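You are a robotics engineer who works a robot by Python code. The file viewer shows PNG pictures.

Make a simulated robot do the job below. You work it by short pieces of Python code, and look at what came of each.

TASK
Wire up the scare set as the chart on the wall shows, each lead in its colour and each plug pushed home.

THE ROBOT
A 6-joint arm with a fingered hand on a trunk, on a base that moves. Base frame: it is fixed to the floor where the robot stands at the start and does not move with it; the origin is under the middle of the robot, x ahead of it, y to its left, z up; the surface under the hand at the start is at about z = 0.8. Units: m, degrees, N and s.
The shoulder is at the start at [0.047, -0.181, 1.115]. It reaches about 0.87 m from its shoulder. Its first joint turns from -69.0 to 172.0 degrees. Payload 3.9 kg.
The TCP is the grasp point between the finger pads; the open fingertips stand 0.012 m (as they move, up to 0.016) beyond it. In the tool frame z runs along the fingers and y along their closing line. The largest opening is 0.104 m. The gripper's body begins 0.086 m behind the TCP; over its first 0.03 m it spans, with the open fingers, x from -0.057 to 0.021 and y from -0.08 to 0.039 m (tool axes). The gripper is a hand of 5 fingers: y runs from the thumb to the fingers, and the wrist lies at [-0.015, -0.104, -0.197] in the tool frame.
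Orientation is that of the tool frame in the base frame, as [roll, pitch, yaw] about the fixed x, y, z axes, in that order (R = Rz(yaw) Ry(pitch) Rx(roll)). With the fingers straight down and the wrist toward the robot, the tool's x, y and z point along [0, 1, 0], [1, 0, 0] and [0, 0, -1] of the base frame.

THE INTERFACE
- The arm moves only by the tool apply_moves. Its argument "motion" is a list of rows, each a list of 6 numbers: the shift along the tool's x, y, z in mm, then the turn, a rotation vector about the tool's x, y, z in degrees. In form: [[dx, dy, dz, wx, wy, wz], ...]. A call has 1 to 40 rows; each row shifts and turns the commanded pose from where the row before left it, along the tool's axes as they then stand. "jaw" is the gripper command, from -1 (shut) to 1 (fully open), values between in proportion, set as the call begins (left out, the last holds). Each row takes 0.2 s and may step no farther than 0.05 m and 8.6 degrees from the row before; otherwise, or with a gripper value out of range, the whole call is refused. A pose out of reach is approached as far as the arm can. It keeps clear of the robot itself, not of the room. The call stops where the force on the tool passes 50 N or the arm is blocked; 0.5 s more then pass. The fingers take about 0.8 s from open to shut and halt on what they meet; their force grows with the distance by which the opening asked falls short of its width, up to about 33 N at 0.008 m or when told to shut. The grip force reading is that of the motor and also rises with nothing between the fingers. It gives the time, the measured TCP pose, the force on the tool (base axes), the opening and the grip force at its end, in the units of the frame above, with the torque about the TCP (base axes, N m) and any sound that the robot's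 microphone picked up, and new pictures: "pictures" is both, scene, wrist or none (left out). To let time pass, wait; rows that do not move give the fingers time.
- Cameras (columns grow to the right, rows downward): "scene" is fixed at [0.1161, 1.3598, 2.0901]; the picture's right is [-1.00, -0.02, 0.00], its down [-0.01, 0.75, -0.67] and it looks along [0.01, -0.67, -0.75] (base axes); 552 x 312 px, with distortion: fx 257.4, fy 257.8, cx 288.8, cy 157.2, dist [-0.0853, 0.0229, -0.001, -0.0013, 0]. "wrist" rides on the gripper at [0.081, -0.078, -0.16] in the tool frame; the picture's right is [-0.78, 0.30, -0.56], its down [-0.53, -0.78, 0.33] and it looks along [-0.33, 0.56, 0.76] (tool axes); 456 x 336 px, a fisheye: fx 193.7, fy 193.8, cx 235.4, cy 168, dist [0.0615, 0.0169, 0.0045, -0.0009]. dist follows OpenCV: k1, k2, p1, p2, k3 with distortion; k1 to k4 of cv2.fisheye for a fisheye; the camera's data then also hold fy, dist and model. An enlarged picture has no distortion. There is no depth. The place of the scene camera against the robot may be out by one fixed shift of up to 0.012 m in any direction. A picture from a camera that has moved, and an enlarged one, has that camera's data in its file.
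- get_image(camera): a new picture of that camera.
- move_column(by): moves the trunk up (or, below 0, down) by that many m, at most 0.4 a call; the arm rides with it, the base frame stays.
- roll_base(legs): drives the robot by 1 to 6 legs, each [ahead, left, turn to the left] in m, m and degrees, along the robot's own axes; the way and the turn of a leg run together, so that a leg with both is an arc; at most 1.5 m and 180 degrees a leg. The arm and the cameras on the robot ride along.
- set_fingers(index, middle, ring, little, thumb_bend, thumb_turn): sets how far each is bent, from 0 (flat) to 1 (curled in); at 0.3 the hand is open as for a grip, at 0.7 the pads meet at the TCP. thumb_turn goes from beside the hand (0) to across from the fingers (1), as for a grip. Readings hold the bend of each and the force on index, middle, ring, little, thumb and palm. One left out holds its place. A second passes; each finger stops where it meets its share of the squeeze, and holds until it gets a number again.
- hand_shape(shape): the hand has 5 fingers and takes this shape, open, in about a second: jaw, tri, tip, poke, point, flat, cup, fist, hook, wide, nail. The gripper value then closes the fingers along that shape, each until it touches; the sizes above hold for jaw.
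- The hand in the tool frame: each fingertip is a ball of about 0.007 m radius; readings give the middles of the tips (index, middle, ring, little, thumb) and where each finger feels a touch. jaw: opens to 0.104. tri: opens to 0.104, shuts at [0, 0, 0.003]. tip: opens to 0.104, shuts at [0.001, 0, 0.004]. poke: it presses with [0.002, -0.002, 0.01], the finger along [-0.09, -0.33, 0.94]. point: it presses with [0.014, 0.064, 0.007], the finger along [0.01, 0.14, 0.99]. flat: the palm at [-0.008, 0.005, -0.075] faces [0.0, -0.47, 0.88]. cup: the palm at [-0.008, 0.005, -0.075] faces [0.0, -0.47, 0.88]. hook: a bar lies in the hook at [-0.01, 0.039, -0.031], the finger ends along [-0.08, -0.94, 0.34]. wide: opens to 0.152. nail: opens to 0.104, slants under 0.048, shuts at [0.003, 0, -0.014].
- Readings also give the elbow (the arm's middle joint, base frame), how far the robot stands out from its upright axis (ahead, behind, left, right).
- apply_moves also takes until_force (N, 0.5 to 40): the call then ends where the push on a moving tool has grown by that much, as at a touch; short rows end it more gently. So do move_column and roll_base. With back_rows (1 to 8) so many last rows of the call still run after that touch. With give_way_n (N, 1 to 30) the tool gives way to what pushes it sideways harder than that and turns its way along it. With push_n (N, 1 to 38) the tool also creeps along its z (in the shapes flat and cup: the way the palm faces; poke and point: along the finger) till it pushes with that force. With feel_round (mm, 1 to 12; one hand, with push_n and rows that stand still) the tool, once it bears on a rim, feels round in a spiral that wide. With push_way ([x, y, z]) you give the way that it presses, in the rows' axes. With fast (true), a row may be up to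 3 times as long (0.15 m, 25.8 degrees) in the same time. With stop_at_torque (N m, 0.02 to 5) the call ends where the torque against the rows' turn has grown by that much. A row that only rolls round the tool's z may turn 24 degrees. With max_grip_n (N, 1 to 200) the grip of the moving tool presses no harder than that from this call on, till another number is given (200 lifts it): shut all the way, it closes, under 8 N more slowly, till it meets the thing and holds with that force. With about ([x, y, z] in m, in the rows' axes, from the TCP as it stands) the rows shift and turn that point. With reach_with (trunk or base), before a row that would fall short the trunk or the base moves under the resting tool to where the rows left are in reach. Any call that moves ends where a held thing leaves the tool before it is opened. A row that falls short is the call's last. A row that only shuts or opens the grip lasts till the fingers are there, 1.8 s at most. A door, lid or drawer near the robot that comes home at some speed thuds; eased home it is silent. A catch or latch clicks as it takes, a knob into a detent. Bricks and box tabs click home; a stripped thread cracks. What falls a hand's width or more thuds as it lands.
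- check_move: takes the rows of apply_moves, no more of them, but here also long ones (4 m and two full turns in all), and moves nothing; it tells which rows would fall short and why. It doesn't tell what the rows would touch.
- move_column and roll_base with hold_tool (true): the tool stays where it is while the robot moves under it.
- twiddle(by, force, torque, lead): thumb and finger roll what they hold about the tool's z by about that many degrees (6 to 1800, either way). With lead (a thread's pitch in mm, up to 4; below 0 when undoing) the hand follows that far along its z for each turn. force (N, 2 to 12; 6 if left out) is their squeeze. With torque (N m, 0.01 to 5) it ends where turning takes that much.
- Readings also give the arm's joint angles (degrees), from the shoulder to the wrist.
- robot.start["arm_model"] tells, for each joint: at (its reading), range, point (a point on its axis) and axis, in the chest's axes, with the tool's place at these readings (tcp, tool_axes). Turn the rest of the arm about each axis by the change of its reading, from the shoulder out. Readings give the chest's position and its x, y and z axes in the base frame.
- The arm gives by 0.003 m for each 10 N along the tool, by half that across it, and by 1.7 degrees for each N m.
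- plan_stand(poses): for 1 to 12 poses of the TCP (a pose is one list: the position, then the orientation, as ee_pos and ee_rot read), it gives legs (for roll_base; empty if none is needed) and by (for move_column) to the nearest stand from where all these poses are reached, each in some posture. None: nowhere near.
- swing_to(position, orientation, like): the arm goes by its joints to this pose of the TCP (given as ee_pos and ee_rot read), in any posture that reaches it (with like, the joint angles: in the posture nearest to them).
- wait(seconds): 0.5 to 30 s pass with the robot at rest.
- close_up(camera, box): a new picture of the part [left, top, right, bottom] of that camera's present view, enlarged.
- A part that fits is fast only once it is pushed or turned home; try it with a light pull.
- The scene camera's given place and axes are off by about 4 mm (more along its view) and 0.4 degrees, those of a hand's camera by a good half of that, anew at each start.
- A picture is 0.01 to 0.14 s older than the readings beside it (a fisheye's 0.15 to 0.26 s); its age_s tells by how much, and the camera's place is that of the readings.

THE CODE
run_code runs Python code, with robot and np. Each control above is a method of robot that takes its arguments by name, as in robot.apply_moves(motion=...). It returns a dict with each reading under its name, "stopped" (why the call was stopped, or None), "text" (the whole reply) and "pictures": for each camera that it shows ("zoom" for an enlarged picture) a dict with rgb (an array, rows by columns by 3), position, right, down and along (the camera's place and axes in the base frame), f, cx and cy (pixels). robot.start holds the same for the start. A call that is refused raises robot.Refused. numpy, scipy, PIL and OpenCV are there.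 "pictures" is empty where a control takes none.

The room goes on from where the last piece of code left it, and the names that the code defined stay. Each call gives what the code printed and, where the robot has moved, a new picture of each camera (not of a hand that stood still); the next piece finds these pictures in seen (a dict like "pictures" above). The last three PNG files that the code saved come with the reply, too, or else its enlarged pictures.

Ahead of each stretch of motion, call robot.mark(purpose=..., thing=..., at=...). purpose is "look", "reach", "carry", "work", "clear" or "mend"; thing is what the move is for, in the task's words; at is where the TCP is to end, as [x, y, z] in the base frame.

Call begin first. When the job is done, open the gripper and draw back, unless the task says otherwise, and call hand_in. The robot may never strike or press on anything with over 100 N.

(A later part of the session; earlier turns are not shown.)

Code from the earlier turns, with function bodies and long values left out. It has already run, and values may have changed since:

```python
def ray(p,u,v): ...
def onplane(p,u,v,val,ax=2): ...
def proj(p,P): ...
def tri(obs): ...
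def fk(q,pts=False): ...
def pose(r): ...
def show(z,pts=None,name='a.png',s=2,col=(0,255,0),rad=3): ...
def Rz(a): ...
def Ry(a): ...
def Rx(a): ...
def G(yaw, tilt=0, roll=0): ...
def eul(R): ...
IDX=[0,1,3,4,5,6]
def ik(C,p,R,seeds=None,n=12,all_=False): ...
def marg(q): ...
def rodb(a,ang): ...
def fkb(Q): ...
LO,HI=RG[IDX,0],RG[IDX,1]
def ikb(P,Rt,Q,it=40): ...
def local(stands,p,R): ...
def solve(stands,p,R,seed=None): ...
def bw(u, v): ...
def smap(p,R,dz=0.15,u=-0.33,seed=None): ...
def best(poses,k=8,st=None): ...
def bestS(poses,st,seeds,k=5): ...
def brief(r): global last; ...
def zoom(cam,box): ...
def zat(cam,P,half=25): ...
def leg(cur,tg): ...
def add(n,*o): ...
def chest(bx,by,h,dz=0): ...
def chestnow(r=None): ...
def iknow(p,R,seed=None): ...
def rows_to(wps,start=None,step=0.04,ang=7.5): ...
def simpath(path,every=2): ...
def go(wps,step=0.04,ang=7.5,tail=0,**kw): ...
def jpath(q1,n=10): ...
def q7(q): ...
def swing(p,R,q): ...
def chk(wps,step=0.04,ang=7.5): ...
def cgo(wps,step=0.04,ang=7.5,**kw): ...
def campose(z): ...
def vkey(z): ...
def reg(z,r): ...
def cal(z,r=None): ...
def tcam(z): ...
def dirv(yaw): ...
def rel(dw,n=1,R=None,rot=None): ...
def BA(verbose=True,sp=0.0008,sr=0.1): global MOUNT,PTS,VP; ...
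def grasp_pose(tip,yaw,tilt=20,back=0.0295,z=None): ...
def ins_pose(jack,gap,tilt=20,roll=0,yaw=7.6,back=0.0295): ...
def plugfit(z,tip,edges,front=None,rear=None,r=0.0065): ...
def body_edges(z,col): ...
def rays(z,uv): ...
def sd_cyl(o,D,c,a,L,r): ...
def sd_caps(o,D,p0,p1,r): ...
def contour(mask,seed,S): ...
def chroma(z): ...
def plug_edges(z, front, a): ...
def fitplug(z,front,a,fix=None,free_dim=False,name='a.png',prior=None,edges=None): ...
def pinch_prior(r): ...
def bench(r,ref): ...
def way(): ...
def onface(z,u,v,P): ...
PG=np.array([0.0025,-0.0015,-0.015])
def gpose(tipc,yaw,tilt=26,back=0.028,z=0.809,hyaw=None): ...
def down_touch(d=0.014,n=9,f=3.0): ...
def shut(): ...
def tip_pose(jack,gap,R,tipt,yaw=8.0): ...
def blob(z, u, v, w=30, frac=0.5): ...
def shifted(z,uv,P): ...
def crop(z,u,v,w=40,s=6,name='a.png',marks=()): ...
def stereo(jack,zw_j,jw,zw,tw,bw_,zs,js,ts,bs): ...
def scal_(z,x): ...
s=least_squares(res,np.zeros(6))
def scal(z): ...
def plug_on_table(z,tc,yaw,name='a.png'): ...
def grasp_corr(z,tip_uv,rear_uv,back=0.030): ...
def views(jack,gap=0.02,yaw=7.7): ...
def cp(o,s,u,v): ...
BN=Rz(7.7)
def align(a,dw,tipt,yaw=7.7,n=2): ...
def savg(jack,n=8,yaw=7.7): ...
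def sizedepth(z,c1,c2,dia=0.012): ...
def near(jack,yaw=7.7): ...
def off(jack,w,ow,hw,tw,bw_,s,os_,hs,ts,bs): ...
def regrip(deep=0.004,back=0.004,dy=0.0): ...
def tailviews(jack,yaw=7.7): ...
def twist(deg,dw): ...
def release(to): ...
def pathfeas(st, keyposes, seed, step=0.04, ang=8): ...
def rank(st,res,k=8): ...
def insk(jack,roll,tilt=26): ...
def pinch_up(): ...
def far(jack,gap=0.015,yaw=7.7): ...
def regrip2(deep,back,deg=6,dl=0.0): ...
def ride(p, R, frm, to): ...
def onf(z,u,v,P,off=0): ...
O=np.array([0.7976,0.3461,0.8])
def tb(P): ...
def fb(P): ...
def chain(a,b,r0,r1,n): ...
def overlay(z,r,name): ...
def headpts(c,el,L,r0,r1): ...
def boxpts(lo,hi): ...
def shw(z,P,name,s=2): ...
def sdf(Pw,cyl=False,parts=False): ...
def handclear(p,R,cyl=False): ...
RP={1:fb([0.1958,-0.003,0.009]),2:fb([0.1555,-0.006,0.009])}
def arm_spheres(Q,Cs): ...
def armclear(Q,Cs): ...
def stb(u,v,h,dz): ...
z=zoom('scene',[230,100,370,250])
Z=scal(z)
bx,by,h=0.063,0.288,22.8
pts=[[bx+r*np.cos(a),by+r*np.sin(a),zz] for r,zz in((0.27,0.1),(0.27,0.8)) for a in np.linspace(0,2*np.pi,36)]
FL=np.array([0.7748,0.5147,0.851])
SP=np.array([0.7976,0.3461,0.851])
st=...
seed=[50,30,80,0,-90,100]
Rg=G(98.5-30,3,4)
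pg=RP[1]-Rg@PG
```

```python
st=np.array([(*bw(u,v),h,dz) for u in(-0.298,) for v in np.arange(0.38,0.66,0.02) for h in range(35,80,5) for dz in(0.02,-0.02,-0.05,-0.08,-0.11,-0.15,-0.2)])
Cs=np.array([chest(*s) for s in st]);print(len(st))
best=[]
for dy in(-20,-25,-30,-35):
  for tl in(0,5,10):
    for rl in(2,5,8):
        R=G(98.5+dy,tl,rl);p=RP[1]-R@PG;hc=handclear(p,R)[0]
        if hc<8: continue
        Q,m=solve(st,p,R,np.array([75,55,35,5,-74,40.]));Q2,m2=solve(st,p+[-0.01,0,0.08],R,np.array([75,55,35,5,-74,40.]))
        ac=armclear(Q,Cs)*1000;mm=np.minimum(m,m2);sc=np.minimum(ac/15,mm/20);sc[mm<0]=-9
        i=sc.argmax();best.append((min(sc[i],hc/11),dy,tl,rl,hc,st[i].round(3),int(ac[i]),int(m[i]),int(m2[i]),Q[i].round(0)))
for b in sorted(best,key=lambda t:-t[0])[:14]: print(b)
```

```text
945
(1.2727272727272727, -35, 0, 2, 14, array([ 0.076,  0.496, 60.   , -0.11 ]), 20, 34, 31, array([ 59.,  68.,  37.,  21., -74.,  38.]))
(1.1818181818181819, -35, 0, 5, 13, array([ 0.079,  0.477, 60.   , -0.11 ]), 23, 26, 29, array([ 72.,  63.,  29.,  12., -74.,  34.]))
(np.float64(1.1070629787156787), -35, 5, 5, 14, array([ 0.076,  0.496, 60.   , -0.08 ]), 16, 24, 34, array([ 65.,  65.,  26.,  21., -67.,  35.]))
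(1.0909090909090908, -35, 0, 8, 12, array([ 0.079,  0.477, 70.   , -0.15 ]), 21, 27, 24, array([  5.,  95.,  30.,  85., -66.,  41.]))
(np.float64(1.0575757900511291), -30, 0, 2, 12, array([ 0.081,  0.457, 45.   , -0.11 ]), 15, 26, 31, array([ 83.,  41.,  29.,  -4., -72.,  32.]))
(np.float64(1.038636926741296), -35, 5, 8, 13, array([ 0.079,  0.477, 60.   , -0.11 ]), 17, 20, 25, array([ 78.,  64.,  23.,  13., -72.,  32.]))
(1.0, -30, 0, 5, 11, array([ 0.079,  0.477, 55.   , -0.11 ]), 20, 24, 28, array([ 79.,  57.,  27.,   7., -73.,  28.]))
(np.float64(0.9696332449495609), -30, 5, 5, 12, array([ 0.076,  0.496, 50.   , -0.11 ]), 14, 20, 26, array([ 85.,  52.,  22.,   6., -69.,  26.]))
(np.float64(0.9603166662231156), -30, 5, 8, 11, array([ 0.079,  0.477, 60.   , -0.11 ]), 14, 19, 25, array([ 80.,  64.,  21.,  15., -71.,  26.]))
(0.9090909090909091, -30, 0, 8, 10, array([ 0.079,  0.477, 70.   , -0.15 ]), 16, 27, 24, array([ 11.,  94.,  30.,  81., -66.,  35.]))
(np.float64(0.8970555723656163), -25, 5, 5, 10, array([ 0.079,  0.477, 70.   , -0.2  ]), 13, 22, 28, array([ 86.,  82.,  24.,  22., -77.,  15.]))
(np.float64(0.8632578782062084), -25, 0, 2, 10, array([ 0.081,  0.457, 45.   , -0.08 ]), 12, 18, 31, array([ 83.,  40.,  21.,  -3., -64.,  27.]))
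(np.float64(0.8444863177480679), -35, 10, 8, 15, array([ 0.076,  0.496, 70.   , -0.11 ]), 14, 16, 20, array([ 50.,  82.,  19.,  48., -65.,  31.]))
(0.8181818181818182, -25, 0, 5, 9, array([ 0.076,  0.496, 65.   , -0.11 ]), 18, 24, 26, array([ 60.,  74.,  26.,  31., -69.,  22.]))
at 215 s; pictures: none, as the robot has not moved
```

```python
SA=(0.0631,0.2883,22.8);SB=(0.079,0.477,56.);dzB=-0.11
Rg=G(68.5,0,3.5);pg=RP[1]-Rg@PG
def simfull(seq,q0,pr=1):
    # seq: list of (stand4,p,R)
    q=np.array(q0,float);out=[]
    for k,(s,p,R) in enumerate(seq):
        C=chest(*s);Q,e,Ps=ikb((C[:3,:3].T@(np.array(p)-C[:3,3]))[None],(C[:3,:3].T@R)[None],q[None],40);q=Q[0]
        pp,RR,Ps,As=fkb(Q);Jm=np.concatenate([np.cross(As,pp[:,None]-Ps),0.3*As],2);sv=np.linalg.svd(Jm,compute_uv=False)[0,-1]
        if k%pr==0 or k==len(seq)-1 or e[0]>1e-3: print(k,np.round(s,3).tolist(),((np.array(p)-O)@BN).round(3),q.round(0),'e%.3f sv%.3f'%(e[0],sv),'arm',int(armclear(Q,C[None])[0]*1000),handclear(np.array(p),R)[:2])
    return q
def seg(s,wps,start,step=0.04,ang=7.5): return [(s,p,R) for p,R in rows_to(wps,start=start,step=step,ang=ang)[1]]
p0,R0=pose(last);pr_=p0+R0@[-0.002,0,-0.02]
P1=np.array([0.78,0.39,1.02]);R1=G(60,8,8)
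Pm=np.array([0.725,0.235,0.90]);Rm=G(15,22,28)
seq=seg((*SA,0.098),[(pr_,R0),(Pm,Rm),(P1,R1)],(p0,R0))
seq+=[((*(np.array(SA)+(np.array(SB)-SA)*t),0.098),P1,R1) for t in(0.25,0.5,0.75,1)]
seq+=[((*SB,dz),P1,R1) for dz in(0.03,-0.04,dzB)]
P2=fb([0.10,0.035,0.17]);P3=pg+[-0.008,0,0.07]
seq+=seg((*SB,dzB),[(P2,Rg),(P3,Rg),(pg+[0,0,0.012],Rg,0.02),(pg,Rg)],(P1,R1))
q=simfull(seq,np.array(last['joint angles'])[IDX])
```

```text
0 [0.063, 0.288, 22.8, 0.098] [-0.026 -0.132  0.054] [ 45.  11.  63.  -1. -90. 118.] e0.000 sv0.100 arm 93 (21, 'spk')
1 [0.063, 0.288, 22.8, 0.098] [-0.046 -0.121  0.069] [ 42.  10.  71.  -2. -95. 114.] e0.000 sv0.115 arm 118 (42, 'spk')
2 [0.063, 0.288, 22.8, 0.098] [-0.067 -0.111  0.085] [ 40.   8.  78.  -4. -99. 109.] e0.000 sv0.127 arm 124 (62, 'spk')
3 [0.063, 0.288, 22.8, 0.098] [-0.087 -0.1    0.1  ] [  38.    7.   85.   -7. -104.  104.] e0.000 sv0.135 arm 119 (80, 'spk')
4 [0.063, 0.288, 22.8, 0.098] [-0.077 -0.082  0.115] [  42.    4.   81.  -10. -103.   97.] e0.000 sv0.134 arm 129 (67, 'spk')
5 [0.063, 0.288, 22.8, 0.098] [-0.068 -0.064  0.13 ] [  45.    2.   78.  -14. -102.   91.] e0.000 sv0.131 arm 141 (51, 'spk')
6 [0.063, 0.288, 22.8, 0.098] [-0.059 -0.046  0.145] [  49.   -1.   74.  -17. -101.   84.] e0.000 sv0.125 arm 156 (35, 'spk')
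7 [0.063, 0.288, 22.8, 0.098] [-0.049 -0.027  0.16 ] [  53.   -3.   69.  -19. -100.   78.] e0.000 sv0.118 arm 173 (20, 'spk')
8 [0.063, 0.288, 22.8, 0.098] [-0.04  -0.009  0.175] [ 56.  -5.  64. -21. -98.  73.] e0.000 sv0.110 arm 192 (17, 'spk')
9 [0.063, 0.288, 22.8, 0.098] [-0.03   0.009  0.19 ] [ 60.  -6.  59. -23. -96.  68.] e0.000 sv0.100 arm 207 (22, 'head')
10 [0.063, 0.288, 22.8, 0.098] [-0.021  0.028  0.205] [ 65.  -8.  52. -24. -94.  63.] e0.000 sv0.089 arm 218 (30, 'head')
11 [0.063, 0.288, 22.8, 0.098] [-0.012  0.046  0.22 ] [ 70.  -9.  45. -25. -91.  59.] e0.000 sv0.075 arm 230 (47, 'head')
12 [0.067, 0.335, 31.1, 0.098] [-0.012  0.046  0.22 ] [  59.    5.   67.  -18. -102.   54.] e0.000 sv0.111 arm 206 (47, 'head')
13 [0.071, 0.383, 39.4, 0.098] [-0.012  0.046  0.22 ] [  49.   23.   85.   -4. -110.   57.] e0.000 sv0.108 arm 173 (47, 'head')
14 [0.075, 0.43, 47.7, 0.098] [-0.012  0.046  0.22 ] [  26.   56.  102.   30. -109.   79.] e0.000 sv0.045 arm 204 (47, 'head')
15 [0.079, 0.477, 56.0, 0.098] [-0.012  0.046  0.22 ] [ -5.  97. 117.  76. -90. 119.] e0.166 sv0.021 arm 285 (47, 'head')
16 [0.079, 0.477, 56.0, 0.03] [-0.012  0.046  0.22 ] [ 11. 103. 117.  83. -91. 116.] e0.175 sv0.029 arm 298 (47, 'head')
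17 [0.079, 0.477, 56.0, -0.04] [-0.012  0.046  0.22 ] [  49.   82.  115.   70. -115.   99.] e0.197 sv0.005 arm 198 (47, 'head')
18 [0.079, 0.477, 56.0, -0.11] [-0.012  0.046  0.22 ] [  59.   91.  105.   61. -115.   79.] e0.122 sv0.015 arm 161 (47, 'head')
19 [0.079, 0.477, 56.0, -0.11] [0.016 0.043 0.208] [  60.   86.  103.   50. -115.   71.] e0.129 sv0.009 arm 152 (41, 'head')
20 [0.079, 0.477, 56.0, -0.11] [0.044 0.04  0.195] [  47.   93.   96.   62. -112.   73.] e0.056 sv0.019 arm 164 (42, 'head')
21 [0.079, 0.477, 56.0, -0.11] [0.072 0.038 0.183] [  47.   87.   88.   53. -111.   62.] e0.021 sv0.009 arm 138 (41, 'head')
22 [0.079, 0.477, 56.0, -0.11] [0.1   0.035 0.17 ] [  39.   90.   82.   55. -100.   59.] e0.000 sv0.014 arm 126 (42, 'head')
23 [0.079, 0.477, 56.0, -0.11] [0.122 0.025 0.143] [ 29.  94.  77.  61. -90.  60.] e0.000 sv0.020 arm 108 (30, 'head')
24 [0.079, 0.477, 56.0, -0.11] [0.144 0.015 0.117] [ 16. 100.  71.  70. -78.  61.] e0.000 sv0.028 arm 89 (29, 'head')
25 [0.079, 0.477, 56.0, -0.11] [0.165 0.005 0.09 ] [  0. 106.  64.  82. -65.  60.] e0.000 sv0.031 arm 70 (41, 'wall')
26 [0.079, 0.477, 56.0, -0.11] [ 0.187 -0.004  0.064] [-19. 113.  53. 100. -53.  54.] e0.000 sv0.025 arm 59 (19, 'wall')
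27 [0.079, 0.477, 56.0, -0.11] [ 0.19  -0.005  0.045] [-23. 113.  52. 103. -50.  55.] e0.000 sv0.023 arm 46 (17, 'wall')
28 [0.079, 0.477, 56.0, -0.11] [ 0.192 -0.005  0.025] [-28. 114.  50. 106. -47.  55.] e0.000 sv0.021 arm 35 (14, 'wall')
29 [0.079, 0.477, 56.0, -0.11] [ 0.195 -0.005  0.006] [-34. 115.  48. 111. -44.  53.] e0.000 sv0.019 arm 27 (12, 'wall')
30 [0.079, 0.477, 56.0, -0.11] [ 0.195 -0.005 -0.006] [-36. 115.  48. 112. -42.  54.] e0.000 sv0.018 arm 19 (12, 'wall')
at 215 s; pictures: none, as the robot has not moved
```

```python
st=np.array([(*bw(-0.298,v),h,dz) for v in np.arange(0.42,0.58,0.02) for h in (40,43,46,49,52) for dz in(-0.06,-0.08,-0.1,-0.12,-0.14)])
Cs=np.array([chest(*s) for s in st])
P1=fb([0.035,0.06,0.21]);R1=G(60,18,5);P2=fb([0.125,0.035,0.14])
for dy,rl in((-30,2),(-30,4),(-33,3),(-35,3)):
    R=G(98.5+dy,0,rl);p=RP[1]-R@PG
    mm,sv,Q0,Q=pathfeas(st,[(p,R),(p+[-0.008,0,0.07],R),(P2,G(98.5+dy,6,rl)),(P1,R1)],[80,45,30,0,-72,32])
    ac=armclear(Q0,Cs)*1000;sc=np.minimum(np.minimum(mm/15,sv/0.035),ac/15);sc[mm<0]=-1
    print(dy,rl,handclear(p,R)[:2])
    for i in np.argsort(-sc)[:3]: print('  ',st[i].round(3),int(mm[i]),sv[i].round(3),int(ac[i]),Q0[i].round(0),Q[i].round(0))
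```

```text
-30 2 (12, 'wall')
   [ 0.089  0.397 52.    -0.06 ] 1 0.007 3 [ 71.  43.  31.  -1. -70.  40.] [  42.   77.  107.   50. -110.   92.]
   [ 0.076  0.496 46.    -0.1  ] 2 0.003 15 [ 89.  45.  16.  -5. -64.  28.] [  50.   81.  101.   56. -108.   81.]
   [ 0.084  0.437 49.    -0.06 ] 4 0.002 15 [ 78.  42.  22.  -4. -64.  36.] [  39.   81.  106.   55. -104.   91.]
-30 4 (11, 'wall')
   [ 0.089  0.397 52.    -0.06 ] 1 0.007 7 [ 76.  43.  24.  -3. -68.  38.] [  42.   77.  107.   50. -110.   92.]
   [ 0.084  0.437 49.    -0.08 ] 0 0.015 16 [ 82.  43.  21.  -4. -67.  33.] [  51.   73.  105.   47. -114.   83.]
   [ 0.092  0.378 40.    -0.1  ] -1 0.0 6 [ 93.  26.  13. -15. -67.  39.] [  81.   25.   90.   -5. -115.   52.]
-33 3 (13, 'wall')
   [ 0.089  0.397 52.    -0.06 ] 0 0.007 10 [ 75.  43.  25.  -4. -69.  42.] [  42.   77.  107.   50. -110.   92.]
   [ 0.092  0.378 40.    -0.06 ] -1 0.01 12 [ 79.  25.  27. -12. -70.  42.] [  72.   26.   91.   -3. -115.   55.]
   [ 0.092  0.378 40.    -0.1  ] -1 0.002 10 [ 94.  26.  11. -18. -66.  44.] [  81.   25.   90.   -5. -115.   52.]
-35 3 (14, 'wall')
   [ 0.089  0.397 52.    -0.06 ] 0 0.007 13 [ 77.  42.  23.  -6. -69.  44.] [  42.   77.  107.   50. -110.   92.]
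   [ 0.092  0.378 40.    -0.06 ] -1 0.008 13 [ 79.  25.  27. -13. -71.  44.] [  72.   26.   91.   -3. -115.   55.]
   [ 0.092  0.378 40.    -0.1  ] -1 0.0 11 [ 93.  25.  13. -19. -68.  45.] [  81.   25.   90.   -5. -115.   52.]
at 215 s; pictures: none, as the robot has not moved
```

```python
for SB,dzB,dy,rl in(((0.083,0.445,47.),-0.10,-30,3),((0.081,0.46,50.),-0.10,-30,3)):
    Rg=G(98.5+dy,0,rl);pg=RP[1]-Rg@PG
    P1=fb([0.0,0.05,0.225]);R1=G(55,16,8)
    Pm=np.array([0.735,0.245,0.92]);Rm=G(15,22,28)
    P2=fb([0.14,0.015,0.255]);R2=G(98.5+dy,4,rl);P2d=P2+[0,0,dzB-0.098]
    seq=seg((*SA,0.098),[(pr_,R0),(Pm,Rm),(P1,R1)],(p0,R0))
    seq+=[((*(np.array(SA)+(np.array(SB)-SA)*t),0.098),P1,R1) for t in(0.25,0.5,0.75,1)]
    seq+=seg((*SB,0.098),[(P2,R2)],(P1,R1))
    seq+=[((*SB,dz),P2+[0,0,dz-0.098],R2) for dz in(0.05,0.0,-0.05,dzB)]
    seq+=seg((*SB,dzB),[(pg+[-0.008,0,0.045],Rg),(pg+[0,0,0.012],Rg,0.02),(pg,Rg)],(P2d,R2))
    q=simfull(seq,np.array(last['joint angles'])[IDX]);print()
```

```text
0 [0.063, 0.288, 22.8, 0.098] [-0.026 -0.132  0.054] [ 45.  11.  63.  -1. -90. 118.] e0.000 sv0.100 arm 93 (21, 'spk')
1 [0.063, 0.288, 22.8, 0.098] [-0.043 -0.119  0.076] [ 43.   9.  70.  -3. -95. 114.] e0.000 sv0.114 arm 119 (38, 'spk')
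2 [0.063, 0.288, 22.8, 0.098] [-0.059 -0.105  0.098] [  42.    8.   77.   -5. -100.  109.] e0.000 sv0.125 arm 132 (55, 'spk')
3 [0.063, 0.288, 22.8, 0.098] [-0.076 -0.092  0.12 ] [  42.    6.   82.   -8. -105.  104.] e0.000 sv0.133 arm 130 (69, 'spk')
4 [0.063, 0.288, 22.8, 0.098] [-0.065 -0.072  0.135] [  45.    3.   79.  -12. -103.   97.] e0.000 sv0.131 arm 141 (54, 'spk')
5 [0.063, 0.288, 22.8, 0.098] [-0.054 -0.051  0.15 ] [  48.    0.   75.  -15. -102.   91.] e0.000 sv0.127 arm 154 (38, 'spk')
6 [0.063, 0.288, 22.8, 0.098] [-0.043 -0.031  0.165] [  52.   -2.   71.  -18. -100.   86.] e0.000 sv0.122 arm 170 (21, 'spk')
7 [0.063, 0.288, 22.8, 0.098] [-0.032 -0.011  0.18 ] [ 55.  -4.  67. -20. -97.  80.] e0.000 sv0.114 arm 187 (15, 'spk')
8 [0.063, 0.288, 22.8, 0.098] [-0.022  0.009  0.195] [ 59.  -6.  61. -22. -95.  75.] e0.000 sv0.106 arm 206 (23, 'head')
9 [0.063, 0.288, 22.8, 0.098] [-0.011  0.03   0.21 ] [ 63.  -7.  56. -23. -92.  71.] e0.000 sv0.095 arm 218 (32, 'head')
10 [0.063, 0.288, 22.8, 0.098] [0.    0.05  0.225] [ 68.  -9.  49. -24. -88.  66.] e0.000 sv0.083 arm 229 (53, 'head')
11 [0.068, 0.327, 28.85, 0.098] [0.    0.05  0.225] [ 60.   1.  67. -19. -97.  62.] e0.000 sv0.112 arm 207 (53, 'head')
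12 [0.073, 0.367, 34.9, 0.098] [0.    0.05  0.225] [  52.   14.   81.  -10. -104.   63.] e0.000 sv0.122 arm 176 (53, 'head')
13 [0.078, 0.406, 40.95, 0.098] [0.    0.05  0.225] [  41.   32.   93.    6. -109.   70.] e0.000 sv0.092 arm 163 (53, 'head')
14 [0.083, 0.445, 47.0, 0.098] [0.    0.05  0.225] [ 15.  68. 107.  41. -98.  98.] e0.000 sv0.024 arm 229 (53, 'head')
15 [0.083, 0.445, 47.0, 0.098] [0.035 0.041 0.233] [  30.   55.   95.   28. -103.   77.] e0.000 sv0.052 arm 208 (68, 'head')
16 [0.083, 0.445, 47.0, 0.098] [0.07  0.032 0.24 ] [  42.   48.   81.   18. -101.   61.] e0.000 sv0.067 arm 188 (84, 'head')
17 [0.083, 0.445, 47.0, 0.098] [0.105 0.024 0.248] [ 54.  44.  66.   9. -95.  48.] e0.000 sv0.069 arm 181 (99, 'spk')
18 [0.083, 0.445, 47.0, 0.098] [0.14  0.015 0.255] [ 68.  40.  45.  -0. -85.  37.] e0.000 sv0.052 arm 174 (68, 'wall')
19 [0.083, 0.445, 47.0, 0.05] [0.14  0.015 0.207] [ 66.  42.  52.   3. -89.  38.] e0.000 sv0.058 arm 144 (68, 'wall')
20 [0.083, 0.445, 47.0, 0.0] [0.14  0.015 0.157] [ 65.  44.  58.   6. -91.  39.] e0.000 sv0.061 arm 101 (43, 'head')
21 [0.083, 0.445, 47.0, -0.05] [0.14  0.015 0.107] [ 64.  47.  63.  10. -94.  40.] e0.000 sv0.062 arm 60 (24, 'head')
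22 [0.083, 0.445, 47.0, -0.1] [0.14  0.015 0.057] [ 62.  50.  68.  14. -96.  42.] e0.000 sv0.061 arm 27 (13, 'head')
23 [0.083, 0.445, 47.0, -0.1] [0.164 0.005 0.048] [ 71.  46.  54.   7. -90.  36.] e0.000 sv0.056 arm 18 (21, 'head')
24 [0.083, 0.445, 47.0, -0.1] [ 0.187 -0.004  0.039] [ 83.  43.  35.  -2. -80.  31.] e0.000 sv0.036 arm 23 (20, 'wall')
25 [0.083, 0.445, 47.0, -0.1] [ 0.191 -0.005  0.022] [ 83.  43.  32.  -3. -77.  32.] e0.000 sv0.032 arm 19 (16, 'wall')
26 [0.083, 0.445, 47.0, -0.1] [ 0.195 -0.006  0.006] [ 83.  42.  28.  -4. -73.  32.] e0.000 sv0.026 arm 16 (12, 'wall')
27 [0.083, 0.445, 47.0, -0.1] [ 0.195 -0.006 -0.006] [ 82.  42.  28.  -3. -72.  33.] e0.000 sv0.026 arm 14 (12, 'wall')

0 [0.063, 0.288, 22.8, 0.098] [-0.026 -0.132  0.054] [ 45.  11.  63.  -1. -90. 118.] e0.000 sv0.100 arm 93 (21, 'spk')
1 [0.063, 0.288, 22.8, 0.098] [-0.043 -0.119  0.076] [ 43.   9.  70.  -3. -95. 114.] e0.000 sv0.114 arm 119 (38, 'spk')
2 [0.063, 0.288, 22.8, 0.098] [-0.059 -0.105  0.098] [  42.    8.   77.   -5. -100.  109.] e0.000 sv0.125 arm 132 (55, 'spk')
3 [0.063, 0.288, 22.8, 0.098] [-0.076 -0.092  0.12 ] [  42.    6.   82.   -8. -105.  104.] e0.000 sv0.133 arm 130 (69, 'spk')
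4 [0.063, 0.288, 22.8, 0.098] [-0.065 -0.072  0.135] [  45.    3.   79.  -12. -103.   97.] e0.000 sv0.131 arm 141 (54, 'spk')
5 [0.063, 0.288, 22.8, 0.098] [-0.054 -0.051  0.15 ] [  48.    0.   75.  -15. -102.   91.] e0.000 sv0.127 arm 154 (38, 'spk')
6 [0.063, 0.288, 22.8, 0.098] [-0.043 -0.031  0.165] [  52.   -2.   71.  -18. -100.   86.] e0.000 sv0.122 arm 170 (21, 'spk')
7 [0.063, 0.288, 22.8, 0.098] [-0.032 -0.011  0.18 ] [ 55.  -4.  67. -20. -97.  80.] e0.000 sv0.114 arm 187 (15, 'spk')
8 [0.063, 0.288, 22.8, 0.098] [-0.022  0.009  0.195] [ 59.  -6.  61. -22. -95.  75.] e0.000 sv0.106 arm 206 (23, 'head')
9 [0.063, 0.288, 22.8, 0.098] [-0.011  0.03   0.21 ] [ 63.  -7.  56. -23. -92.  71.] e0.000 sv0.095 arm 218 (32, 'head')
10 [0.063, 0.288, 22.8, 0.098] [0.    0.05  0.225] [ 68.  -9.  49. -24. -88.  66.] e0.000 sv0.083 arm 229 (53, 'head')
11 [0.068, 0.331, 29.6, 0.098] [0.    0.05  0.225] [ 59.   3.  68. -18. -98.  62.] e0.000 sv0.114 arm 204 (53, 'head')
12 [0.072, 0.374, 36.4, 0.098] [0.    0.05  0.225] [  50.   18.   83.   -7. -105.   64.] e0.000 sv0.118 arm 172 (53, 'head')
13 [0.077, 0.417, 43.2, 0.098] [0.    0.05  0.225] [  37.   40.   97.   14. -109.   76.] e0.000 sv0.076 arm 169 (53, 'head')
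14 [0.081, 0.46, 50.0, 0.098] [0.    0.05  0.225] [  14.   68.  110.   47. -103.  103.] e0.069 sv0.023 arm 238 (53, 'head')
15 [0.081, 0.46, 50.0, 0.098] [0.035 0.041 0.233] [  9.  80.  99.  51. -87.  95.] e0.005 sv0.005 arm 217 (68, 'head')
16 [0.081, 0.46, 50.0, 0.098] [0.07  0.032 0.24 ] [ 31.  61.  86.  31. -97.  69.] e0.000 sv0.044 arm 200 (84, 'head')
17 [0.081, 0.46, 50.0, 0.098] [0.105 0.024 0.248] [ 47.  52.  70.  18. -95.  52.] e0.000 sv0.058 arm 182 (99, 'spk')
18 [0.081, 0.46, 50.0, 0.098] [0.14  0.015 0.255] [ 62.  47.  50.   6. -87.  38.] e0.000 sv0.051 arm 174 (68, 'wall')
19 [0.081, 0.46, 50.0, 0.05] [0.14  0.015 0.207] [ 61.  49.  56.  10. -89.  39.] e0.000 sv0.053 arm 141 (68, 'wall')
20 [0.081, 0.46, 50.0, 0.0] [0.14  0.015 0.157] [ 59.  52.  61.  14. -92.  41.] e0.000 sv0.053 arm 100 (43, 'head')
21 [0.081, 0.46, 50.0, -0.05] [0.14  0.015 0.107] [ 57.  56.  66.  19. -93.  44.] e0.000 sv0.051 arm 60 (24, 'head')
22 [0.081, 0.46, 50.0, -0.1] [0.14  0.015 0.057] [ 54.  60.  71.  25. -94.  47.] e0.000 sv0.045 arm 26 (13, 'head')
23 [0.081, 0.46, 50.0, -0.1] [0.164 0.005 0.048] [ 65.  54.  57.  14. -89.  38.] e0.000 sv0.048 arm 16 (21, 'head')
24 [0.081, 0.46, 50.0, -0.1] [ 0.187 -0.004  0.039] [ 79.  49.  38.   2. -80.  31.] e0.000 sv0.034 arm 23 (20, 'wall')
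25 [0.081, 0.46, 50.0, -0.1] [ 0.191 -0.005  0.022] [ 79.  49.  35.   2. -77.  31.] e0.000 sv0.031 arm 20 (16, 'wall')
26 [0.081, 0.46, 50.0, -0.1] [ 0.195 -0.006  0.006] [ 80.  48.  30.   1. -74.  31.] e0.000 sv0.026 arm 18 (12, 'wall')
27 [0.081, 0.46, 50.0, -0.1] [ 0.195 -0.006 -0.006] [ 78.  48.  31.   2. -73.  32.] e0.000 sv0.026 arm 15 (12, 'wall')
at 215 s; pictures: none, as the robot has not moved
```

```python
SB,dzB,dy,rl=(0.083,0.445,46.5),-0.10,-30,3
Rg=G(98.5+dy,0,rl);pg=RP[1]-Rg@PG
P1=fb([0.025,0.055,0.25]);R1=G(55,12,6)
Pm=np.array([0.738,0.245,0.935]);Rm=G(15,22,28);Pm2=fb([-0.035,0.0,0.22]);Rm2=G(40,16,14)
seq=seg((*SA,0.098),[(pr_,R0),(Pm,Rm),(Pm2,Rm2),(P1,R1)],(p0,R0))
seq+=[((*(np.array(SA)+(np.array(SB)-SA)*t),0.098),P1,R1) for t in(0.25,0.5,0.75,1)]
q=simfull(seq,np.array(last['joint angles'])[IDX]);print(leg(SA,SB))
```

```text
0 [0.063, 0.288, 22.8, 0.098] [-0.026 -0.132  0.054] [ 45.  11.  63.  -1. -90. 118.] e0.000 sv0.100 arm 93 (21, 'spk')
1 [0.063, 0.288, 22.8, 0.098] [-0.042 -0.119  0.081] [ 44.   9.  70.  -3. -96. 114.] e0.000 sv0.114 arm 121 (37, 'spk')
2 [0.063, 0.288, 22.8, 0.098] [-0.057 -0.105  0.108] [  43.    8.   77.   -5. -101.  109.] e0.000 sv0.124 arm 135 (53, 'spk')
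3 [0.063, 0.288, 22.8, 0.098] [-0.073 -0.092  0.135] [  43.    6.   82.   -8. -106.  103.] e0.000 sv0.132 arm 135 (66, 'spk')
4 [0.063, 0.288, 22.8, 0.098] [-0.065 -0.074  0.152] [  47.    3.   79.  -12. -106.   97.] e0.000 sv0.131 arm 148 (55, 'spk')
5 [0.063, 0.288, 22.8, 0.098] [-0.058 -0.055  0.169] [  51.    1.   75.  -15. -105.   91.] e0.000 sv0.127 arm 163 (42, 'spk')
6 [0.063, 0.288, 22.8, 0.098] [-0.05  -0.037  0.186] [  54.   -2.   72.  -18. -105.   86.] e0.000 sv0.122 arm 180 (33, 'spk')
7 [0.063, 0.288, 22.8, 0.098] [-0.043 -0.018  0.203] [  58.   -4.   67.  -21. -103.   80.] e0.000 sv0.115 arm 199 (35, 'spk')
8 [0.063, 0.288, 22.8, 0.098] [-0.035 -0.     0.22 ] [  62.   -6.   62.  -23. -102.   76.] e0.000 sv0.107 arm 219 (52, 'head')
9 [0.063, 0.288, 22.8, 0.098] [-0.015  0.018  0.23 ] [ 67.  -7.  53. -24. -96.  73.] e0.000 sv0.090 arm 235 (51, 'head')
10 [0.063, 0.288, 22.8, 0.098] [0.005 0.037 0.24 ] [ 72.  -8.  42. -25. -90.  70.] e0.000 sv0.069 arm 240 (63, 'head')
11 [0.063, 0.288, 22.8, 0.098] [0.025 0.055 0.25 ] [ 81.  -9.  26. -26. -82.  69.] e0.000 sv0.038 arm 246 (84, 'head')
12 [0.068, 0.327, 28.725, 0.098] [0.025 0.055 0.25 ] [ 69.   0.  52. -22. -94.  62.] e0.000 sv0.086 arm 245 (84, 'head')
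13 [0.073, 0.367, 34.65, 0.098] [0.025 0.055 0.25 ] [  61.   12.   68.  -16. -102.   59.] e0.000 sv0.109 arm 217 (84, 'head')
14 [0.078, 0.406, 40.575, 0.098] [0.025 0.055 0.25 ] [  52.   26.   82.   -4. -108.   61.] e0.000 sv0.104 arm 192 (84, 'head')
15 [0.083, 0.445, 46.5, 0.098] [0.025 0.055 0.25 ] [  37.   48.   95.   18. -111.   74.] e0.000 sv0.061 arm 198 (84, 'head')
[0.10621983172475603, 0.11843593660559326, 23.7]
at 215 s; pictures: none, as the robot has not moved
```

```python
P1=fb([0.02,0.055,0.235]);R1=G(55,15,6)
Pm2=fb([-0.038,0.0,0.212])
print(chk([(pr_,R0,0.012),(Pm,Rm),(Pm2,Rm2),(P1,R1)]))
robot.mark(purpose='clear',thing='blue plug in the speaker',at=P1.tolist())
brief(robot.apply_moves(motion=[[0]*6],jaw=-0.58))
p,R=pose(last)
r=cgo([(p+R@[-0.002,0,-0.02],R,0.012),(Pm,Rm,0.03),(Pm2,Rm2),(P1,R1)])
```

```text
True
stop None | t 217.0 pos [0.797, 0.2216, 0.8393] rot [-143.3, -17.9, -11.6] F [-0.1, -0.2, 0.0] T [0.03, 0.05, -0.01] open 0.0235 grip 0.0
   q [46.2, 9.7, 0.0, 58.7, -1.9, -86.7, 118.7] base [0.0628, 0.2882, 22.8] ff [0.0, 0.0, 0.0, 0.0, 0.0, 0.0] trunk [-0.323, 0.135]
    ['mean force: [1.27, 0.63, 0.14]', "joints allow a turn about the tool's z of: [30.0, -170.0]"]
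stop None | t 220.5 pos [0.8097, 0.4004, 1.0362] rot [-173.6, -15.5, 53.3] F [0.0, 0.2, 0.4] T [0.02, 0.03, -0.02] open 0.0226 grip 0.1
   q [72.0, -8.7, 0.0, 42.3, -25.5, -85.6, 67.3] base [0.0629, 0.2882, 22.8] ff [0.1, 0.0, 0.1, 0.1, 0.1, 0.1] trunk [-0.323, 0.135]
    ["joints allow a turn about the tool's z of: [10.0, -110.0]"]
   err mm [-0.4 -2.9  1.2] deg [ 0.58 -0.2  -0.05]
at 220 s; pictures: scene, wrist
```

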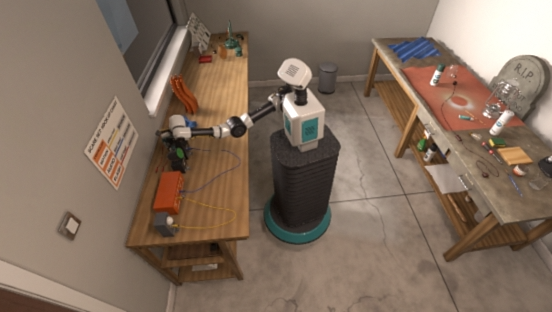

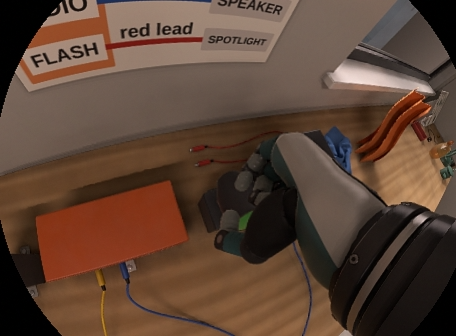

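```python
w=zat('wrist',fb([0.175,-0.01,0.006]),28);W=cal(w)
show(W,[fb([0.195,0.0205,0.006]),fb([0.196,-0.026,0.006]),fb([0.155,0.017,0.006]),fb([0.156,-0.028,0.006]),RP[1]],'a.png',2)
w2=zat('wrist',fb([0.2,0.0,0.0]),90);W2=cal(w2)
show(W2,[fb([0.259,v,0]) for v in np.arange(-0.15,0.25,0.02)],'b.png',2)
s=savg(np.array([0.8147,0.2174,0.851]),4);show(scal(s),[np.array([0.8147,0.2174,0.851])],'c.png',2)
```

```text
Traceback (most recent call last):
  File "code145", line 5, in <module>
    s=savg(np.array([0.8147,0.2174,0.851]),4);show(scal(s),[np.array([0.8147,0.2174,0.851])],'c.png',2)
                                              ~~~~^^^^^^^^^^^^^^^^^^^^^^^^^^^^^^^^^^^^^^^^^^^^^^^^^^^^^
  File "code5", line 12, in show
    Image.fromarray(im).save(name)
    ~~~~~~~~~~~~~~~^^^^
TypeError: Cannot handle this data type: (1, 1, 3), <f8
at 220 s; pictures: a.png, b.png
```

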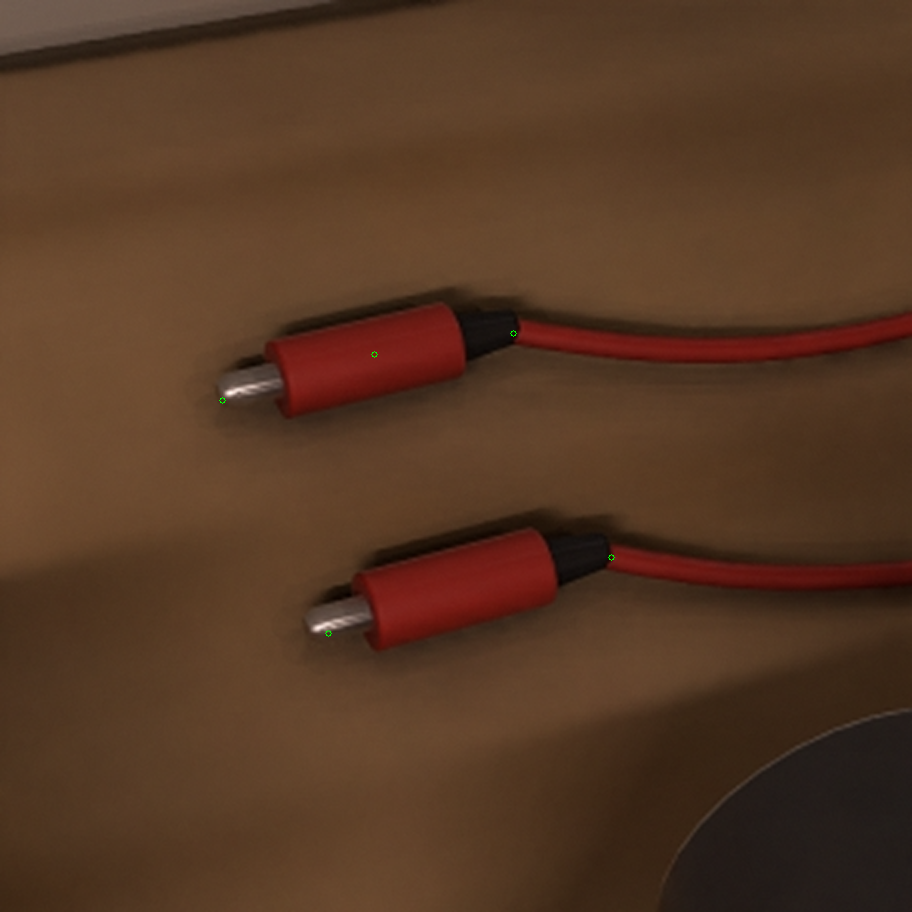

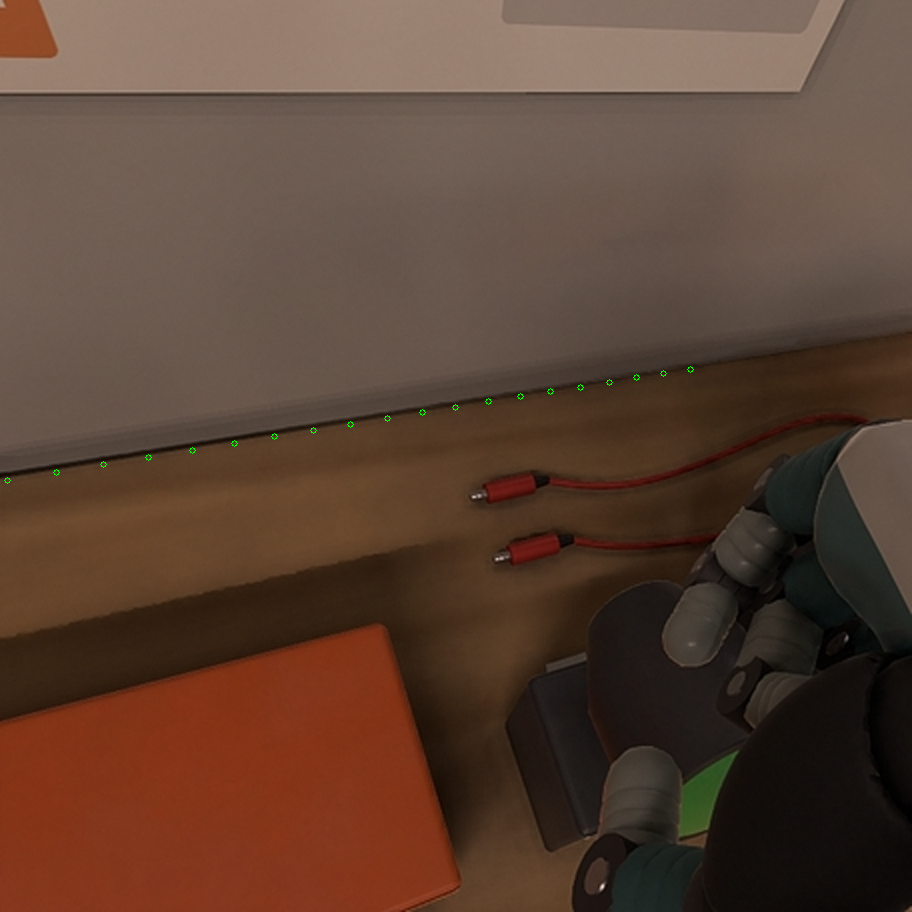

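```python
h2=lambda u,v:((u+.5)/2-.5,(v+.5)/2-.5)
for nm,pts in(('p1',[(218,391),(279,379),(455,339),(518,327),(350,321),(367,398),(252,371),(257,398)]),('p2',[(305,623),(365,611),(548,564),(610,550)])):
    X=np.array([tb(onplane(W,*h2(*p),0.806)) for p in pts]);print(nm,X.round(4).tolist(),np.linalg.norm(np.diff(X,axis=0),axis=1).round(4))
robot.mark(purpose='reach',thing='red lead plug behind the spotlight',at=pg.tolist())
cur=last['robot x, y, heading']
r=brief(robot.roll_base(legs=[leg(cur,SB)],hold_tool=True))
```

```text
p1 [[0.1966, 0.0206, 0.006], [0.1964, 0.0112, 0.006], [0.1969, -0.0169, 0.006], [0.1967, -0.0271, 0.006], [0.2035, -0.0022, 0.006], [0.1903, -0.0006, 0.006], [0.1986, 0.0147, 0.006], [0.1941, 0.0154, 0.006]] [0.0094 0.0281 0.0102 0.0258 0.0133 0.0174 0.0046]
p2 [[0.1573, 0.0197, 0.006], [0.1569, 0.0107, 0.006], [0.1573, -0.0182, 0.006], [0.1571, -0.0282, 0.006]] [0.009  0.0289 0.01  ]
stop None | t 224.4 pos [0.8093, 0.4032, 1.0351] rot [-173.7, -15.3, 53.1] F [0.2, -0.4, -0.8] T [0.02, 0.0, 0.01] open 0.0226 grip 0.0
   q [27.8, 55.8, 0.0, 101.7, 27.6, -105.8, 85.3] base [0.0789, 0.4453, 46.9] ff [0.0, 0.0, 0.0, 0.1, 0.0, 0.0] trunk [-0.323, 0.135]
at 224 s; pictures: scene, wrist
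```

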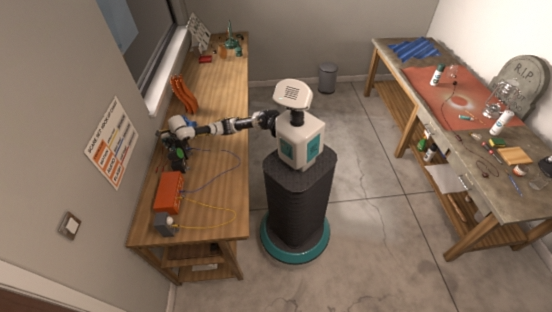

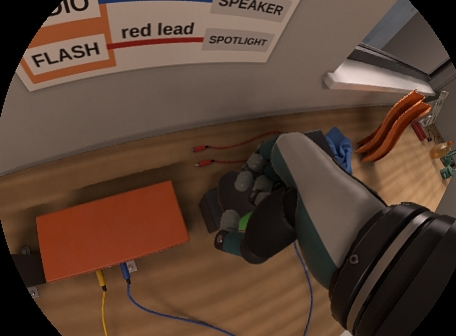

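```python
SB=tuple(last['robot x, y, heading']);RP[1]=fb([0.1967,-0.003,0.009])
for dzB,dy,rl in((-0.10,-30,2),(-0.11,-32,2)):
    Rg=G(98.0+dy,0,rl);pg=RP[1]-Rg@PG
    P2=fb([0.155,0.012,0.275]);R2=G(98+dy,3,rl);P2d=P2+[0,0,dzB-0.098]
    seq=seg((*SB,0.098),[(P2,R2)],pose(last))
    seq+=[((*SB,dz),P2+[0,0,dz-0.098],R2) for dz in(0.05,0.0,-0.05,dzB)]
    seq+=seg((*SB,dzB),[(pg+[-0.008,0,0.045],Rg),(pg+[0,0,0.012],Rg,0.02),(pg,Rg)],(P2d,R2))
    q=simfull(seq,np.array(last['joint angles'])[IDX]);print()
print(chestnow().round(4),chest(*SB,0.098).round(4))
```

```text
0 [0.079, 0.445, 46.9, 0.098] [0.053 0.044 0.245] [  40.   48.   87.   18. -103.   68.] e0.000 sv0.066 arm 199 (87, 'head')
1 [0.079, 0.445, 46.9, 0.098] [0.087 0.034 0.255] [ 50.  44.  73.  10. -99.  55.] e0.000 sv0.072 arm 189 (104, 'head')
2 [0.079, 0.445, 46.9, 0.098] [0.121 0.023 0.265] [ 63.  41.  55.   1. -91.  43.] e0.000 sv0.063 arm 194 (90, 'wall')
3 [0.079, 0.445, 46.9, 0.098] [0.155 0.012 0.275] [ 81.  38.  27.  -9. -77.  35.] e0.000 sv0.028 arm 161 (54, 'wall')
4 [0.079, 0.445, 46.9, 0.05] [0.155 0.012 0.227] [ 77.  39.  38.  -5. -83.  34.] e0.000 sv0.042 arm 161 (54, 'wall')
5 [0.079, 0.445, 46.9, 0.0] [0.155 0.012 0.177] [ 75.  41.  45.  -1. -87.  35.] e0.000 sv0.051 arm 117 (54, 'wall')
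6 [0.079, 0.445, 46.9, -0.05] [0.155 0.012 0.127] [ 74.  44.  52.   2. -90.  35.] e0.000 sv0.056 arm 75 (38, 'head')
7 [0.079, 0.445, 46.9, -0.1] [0.155 0.012 0.077] [ 73.  46.  58.   6. -93.  37.] e0.000 sv0.059 arm 36 (32, 'head')
8 [0.079, 0.445, 46.9, -0.1] [0.172 0.004 0.058] [ 77.  44.  47.   1. -86.  34.] e0.000 sv0.051 arm 28 (32, 'head')
9 [0.079, 0.445, 46.9, -0.1] [ 0.188 -0.005  0.039] [ 84.  42.  33.  -4. -78.  32.] e0.000 sv0.033 arm 26 (19, 'wall')
10 [0.079, 0.445, 46.9, -0.1] [ 0.192 -0.005  0.022] [ 84.  42.  29.  -5. -74.  32.] e0.000 sv0.028 arm 22 (15, 'wall')
11 [0.079, 0.445, 46.9, -0.1] [ 0.196 -0.006  0.006] [ 86.  42.  24.  -6. -70.  33.] e0.000 sv0.021 arm 20 (11, 'wall')
12 [0.079, 0.445, 46.9, -0.1] [ 0.196 -0.006 -0.006] [ 84.  41.  24.  -5. -69.  33.] e0.000 sv0.021 arm 16 (11, 'wall')

0 [0.079, 0.445, 46.9, 0.098] [0.053 0.044 0.245] [  40.   48.   87.   17. -104.   68.] e0.000 sv0.066 arm 198 (87, 'head')
1 [0.079, 0.445, 46.9, 0.098] [0.087 0.034 0.255] [ 51.  44.  72.   9. -99.  56.] e0.000 sv0.073 arm 189 (104, 'head')
2 [0.079, 0.445, 46.9, 0.098] [0.121 0.023 0.265] [ 63.  40.  55.   0. -91.  45.] e0.000 sv0.063 arm 195 (91, 'wall')
3 [0.079, 0.445, 46.9, 0.098] [0.155 0.012 0.275] [ 81.  37.  26. -11. -77.  37.] e0.000 sv0.027 arm 160 (55, 'wall')
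4 [0.079, 0.445, 46.9, 0.05] [0.155 0.012 0.227] [ 78.  39.  37.  -7. -83.  36.] e0.000 sv0.041 arm 160 (55, 'wall')
5 [0.079, 0.445, 46.9, 0.0] [0.155 0.012 0.177] [ 76.  41.  45.  -3. -87.  37.] e0.000 sv0.051 arm 118 (55, 'wall')
6 [0.079, 0.445, 46.9, -0.05] [0.155 0.012 0.127] [ 74.  43.  51.   0. -90.  37.] e0.000 sv0.056 arm 75 (40, 'head')
7 [0.079, 0.445, 46.9, -0.11] [0.155 0.012 0.067] [ 73.  46.  58.   5. -94.  38.] e0.000 sv0.060 arm 31 (28, 'head')
8 [0.079, 0.445, 46.9, -0.11] [0.172 0.004 0.053] [ 78.  44.  48.   0. -88.  35.] e0.000 sv0.051 arm 26 (29, 'head')
9 [0.079, 0.445, 46.9, -0.11] [ 0.188 -0.005  0.039] [ 86.  42.  33.  -6. -79.  33.] e0.000 sv0.034 arm 28 (20, 'wall')
10 [0.079, 0.445, 46.9, -0.11] [ 0.192 -0.005  0.022] [ 86.  42.  30.  -6. -76.  34.] e0.000 sv0.029 arm 24 (16, 'wall')
11 [0.079, 0.445, 46.9, -0.11] [ 0.196 -0.006  0.006] [ 87.  42.  25.  -7. -72.  34.] e0.000 sv0.023 arm 22 (12, 'wall')
12 [0.079, 0.445, 46.9, -0.11] [ 0.196 -0.006 -0.006] [ 85.  42.  25.  -6. -71.  35.] e0.000 sv0.023 arm 18 (12, 'wall')

[[ 0.6843 -0.7283  0.0375  0.0735]
 [ 0.7275  0.6853  0.0339  0.431 ]
 [-0.0503  0.0041  0.9987  1.2182]
 [ 0.      0.      0.      1.    ]] [[ 0.6826 -0.7302  0.0312  0.0686]
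 [ 0.7294  0.6833  0.0333  0.4299]
 [-0.0456  0.      0.999   1.2178]
 [ 0.      0.      0.      1.    ]]
at 224 s; pictures: none, as the robot has not moved
```

```python
dy,rl=-30,2
Rg=G(98.0+dy,0,rl);pg=RP[1]-Rg@PG
P2=fb([0.152,0.012,0.285]);R2=G(98+dy,3,rl)
robot.mark(purpose='reach',thing='red lead plug behind the spotlight',at=pg.tolist())
r=cgo([(P2,R2)],jaw=-0.5)
r=brief(robot.move_column(by=-0.198))
p,R=pose(last);print(tb(p),handclear(p,R))
```

```text
stop None | t 226.0 pos [0.9493, 0.378, 1.0838] rot [-178.1, -2.9, 67.8] F [-0.5, -0.3, 0.4] T [0.01, 0.0, -0.03] open 0.0264 grip 0.1
   q [77.3, 37.9, 0.0, 36.3, -7.7, -82.9, 34.4] base [0.0789, 0.4452, 46.9] ff [0.1, 0.0, 0.1, 0.0, 0.1, 0.0] trunk [-0.323, 0.135]
    ["joints allow a turn about the tool's z of: [10.0, -50.0]"]
   err mm [ 2.7 -0.4 -1.2] deg [-0.13 -0.06 -0.1 ]
stop None | t 229.1 pos [0.9463, 0.3766, 0.8899] rot [-178.1, -3.3, 67.8] F [-0.8, -0.2, 0.6] T [-0.02, -0.02, -0.01] open 0.0264 grip 0.1
   q [75.5, 47.6, 0.0, 63.5, 6.8, -98.3, 36.4] base [0.0789, 0.4451, 46.9] ff [0.0, 0.0, 0.0, 0.1, 0.1, 0.0] trunk [-0.125, 0.333]
[0.1514 0.0103 0.0899] (29, 'head', [0.002, -0.04, -0.066])
at 229 s; pictures: scene, wrist
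```

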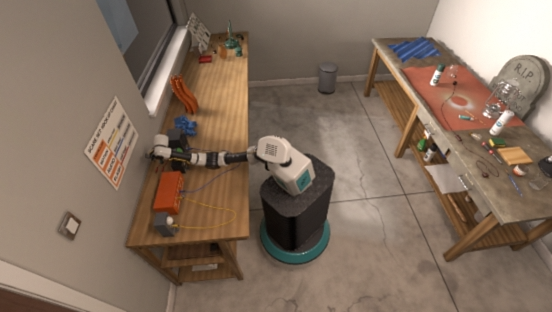

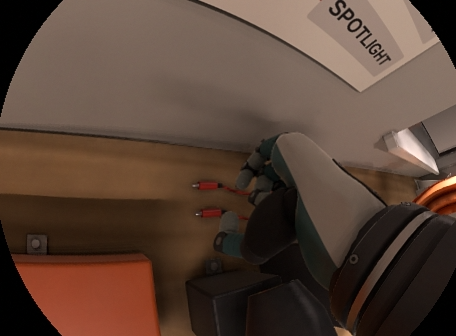

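```python
w=zat('wrist',fb([0.18,-0.003,0.006]),34);W=cal(w)
show(W,[fb([0.1966,0.0206,0.0065]),fb([0.1969,-0.0169,0.0065]),fb([0.1573,0.0197,0.0065])],'a.png',2)
def simnow(wps,step=0.04,ang=7.5,pr=1):
    C=chestnow();q=np.array(last['joint angles'])[IDX];path=rows_to(wps,step=step,ang=ang)[1]
    for k,(p,R) in enumerate(path):
        Q,e,Ps=ikb((C[:3,:3].T@(np.array(p)-C[:3,3]))[None],(C[:3,:3].T@R)[None],q[None],40);q=Q[0]
        pp,RR,Ps,As=fkb(Q);Jm=np.concatenate([np.cross(As,pp[:,None]-Ps),0.3*As],2);sv=np.linalg.svd(Jm,compute_uv=False)[0,-1]
        if k%pr==0 or k==len(path)-1 or e[0]>1e-3: print(k,tb(p).round(3),q.round(0),'e%.3f sv%.3f'%(e[0],sv),'arm',int(armclear(Q,C[None])[0]*1000),handclear(np.array(p),R)[:2])
wp=[(pg+[-0.008,0,0.045],Rg,0.025),(pg+[0,0,0.016],Rg,0.015),(pg+[0,0,-0.002],Rg)]
simnow(wp);print(chk(wp))
sc=robot.get_image(camera='scene')['pictures']['scene'];u,v=proj(scal(sc),fb([0.09,0.02,0.15]))
z=zoom('scene',[u-40,v-23,u+40,v+23]);show(z,None,'b.png',2)
```

```text
0 [0.164 0.005 0.073] [ 77.  46.  56.   4. -93.  34.] e0.000 sv0.057 arm 29 (39, 'head')
1 [0.176 0.    0.056] [ 80.  45.  49.   1. -88.  33.] e0.000 sv0.052 arm 23 (32, 'wall')
2 [ 0.188 -0.005  0.039] [ 84.  44.  40.  -2. -82.  31.] e0.000 sv0.042 arm 20 (19, 'wall')
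3 [ 0.191 -0.005  0.029] [ 84.  44.  38.  -2. -80.  32.] e0.000 sv0.040 arm 18 (17, 'wall')
4 [ 0.194 -0.005  0.02 ] [ 84.  43.  36.  -2. -79.  32.] e0.000 sv0.038 arm 16 (14, 'wall')
5 [ 0.196 -0.006  0.01 ] [ 84.  43.  34.  -3. -77.  32.] e0.000 sv0.035 arm 15 (11, 'wall')
6 [ 0.196 -0.006 -0.008] [ 81.  43.  35.  -1. -75.  33.] e0.000 sv0.035 arm 13 (11, 'wall')
True
at 229 s; pictures: scene, wrist, a.png, b.png
```

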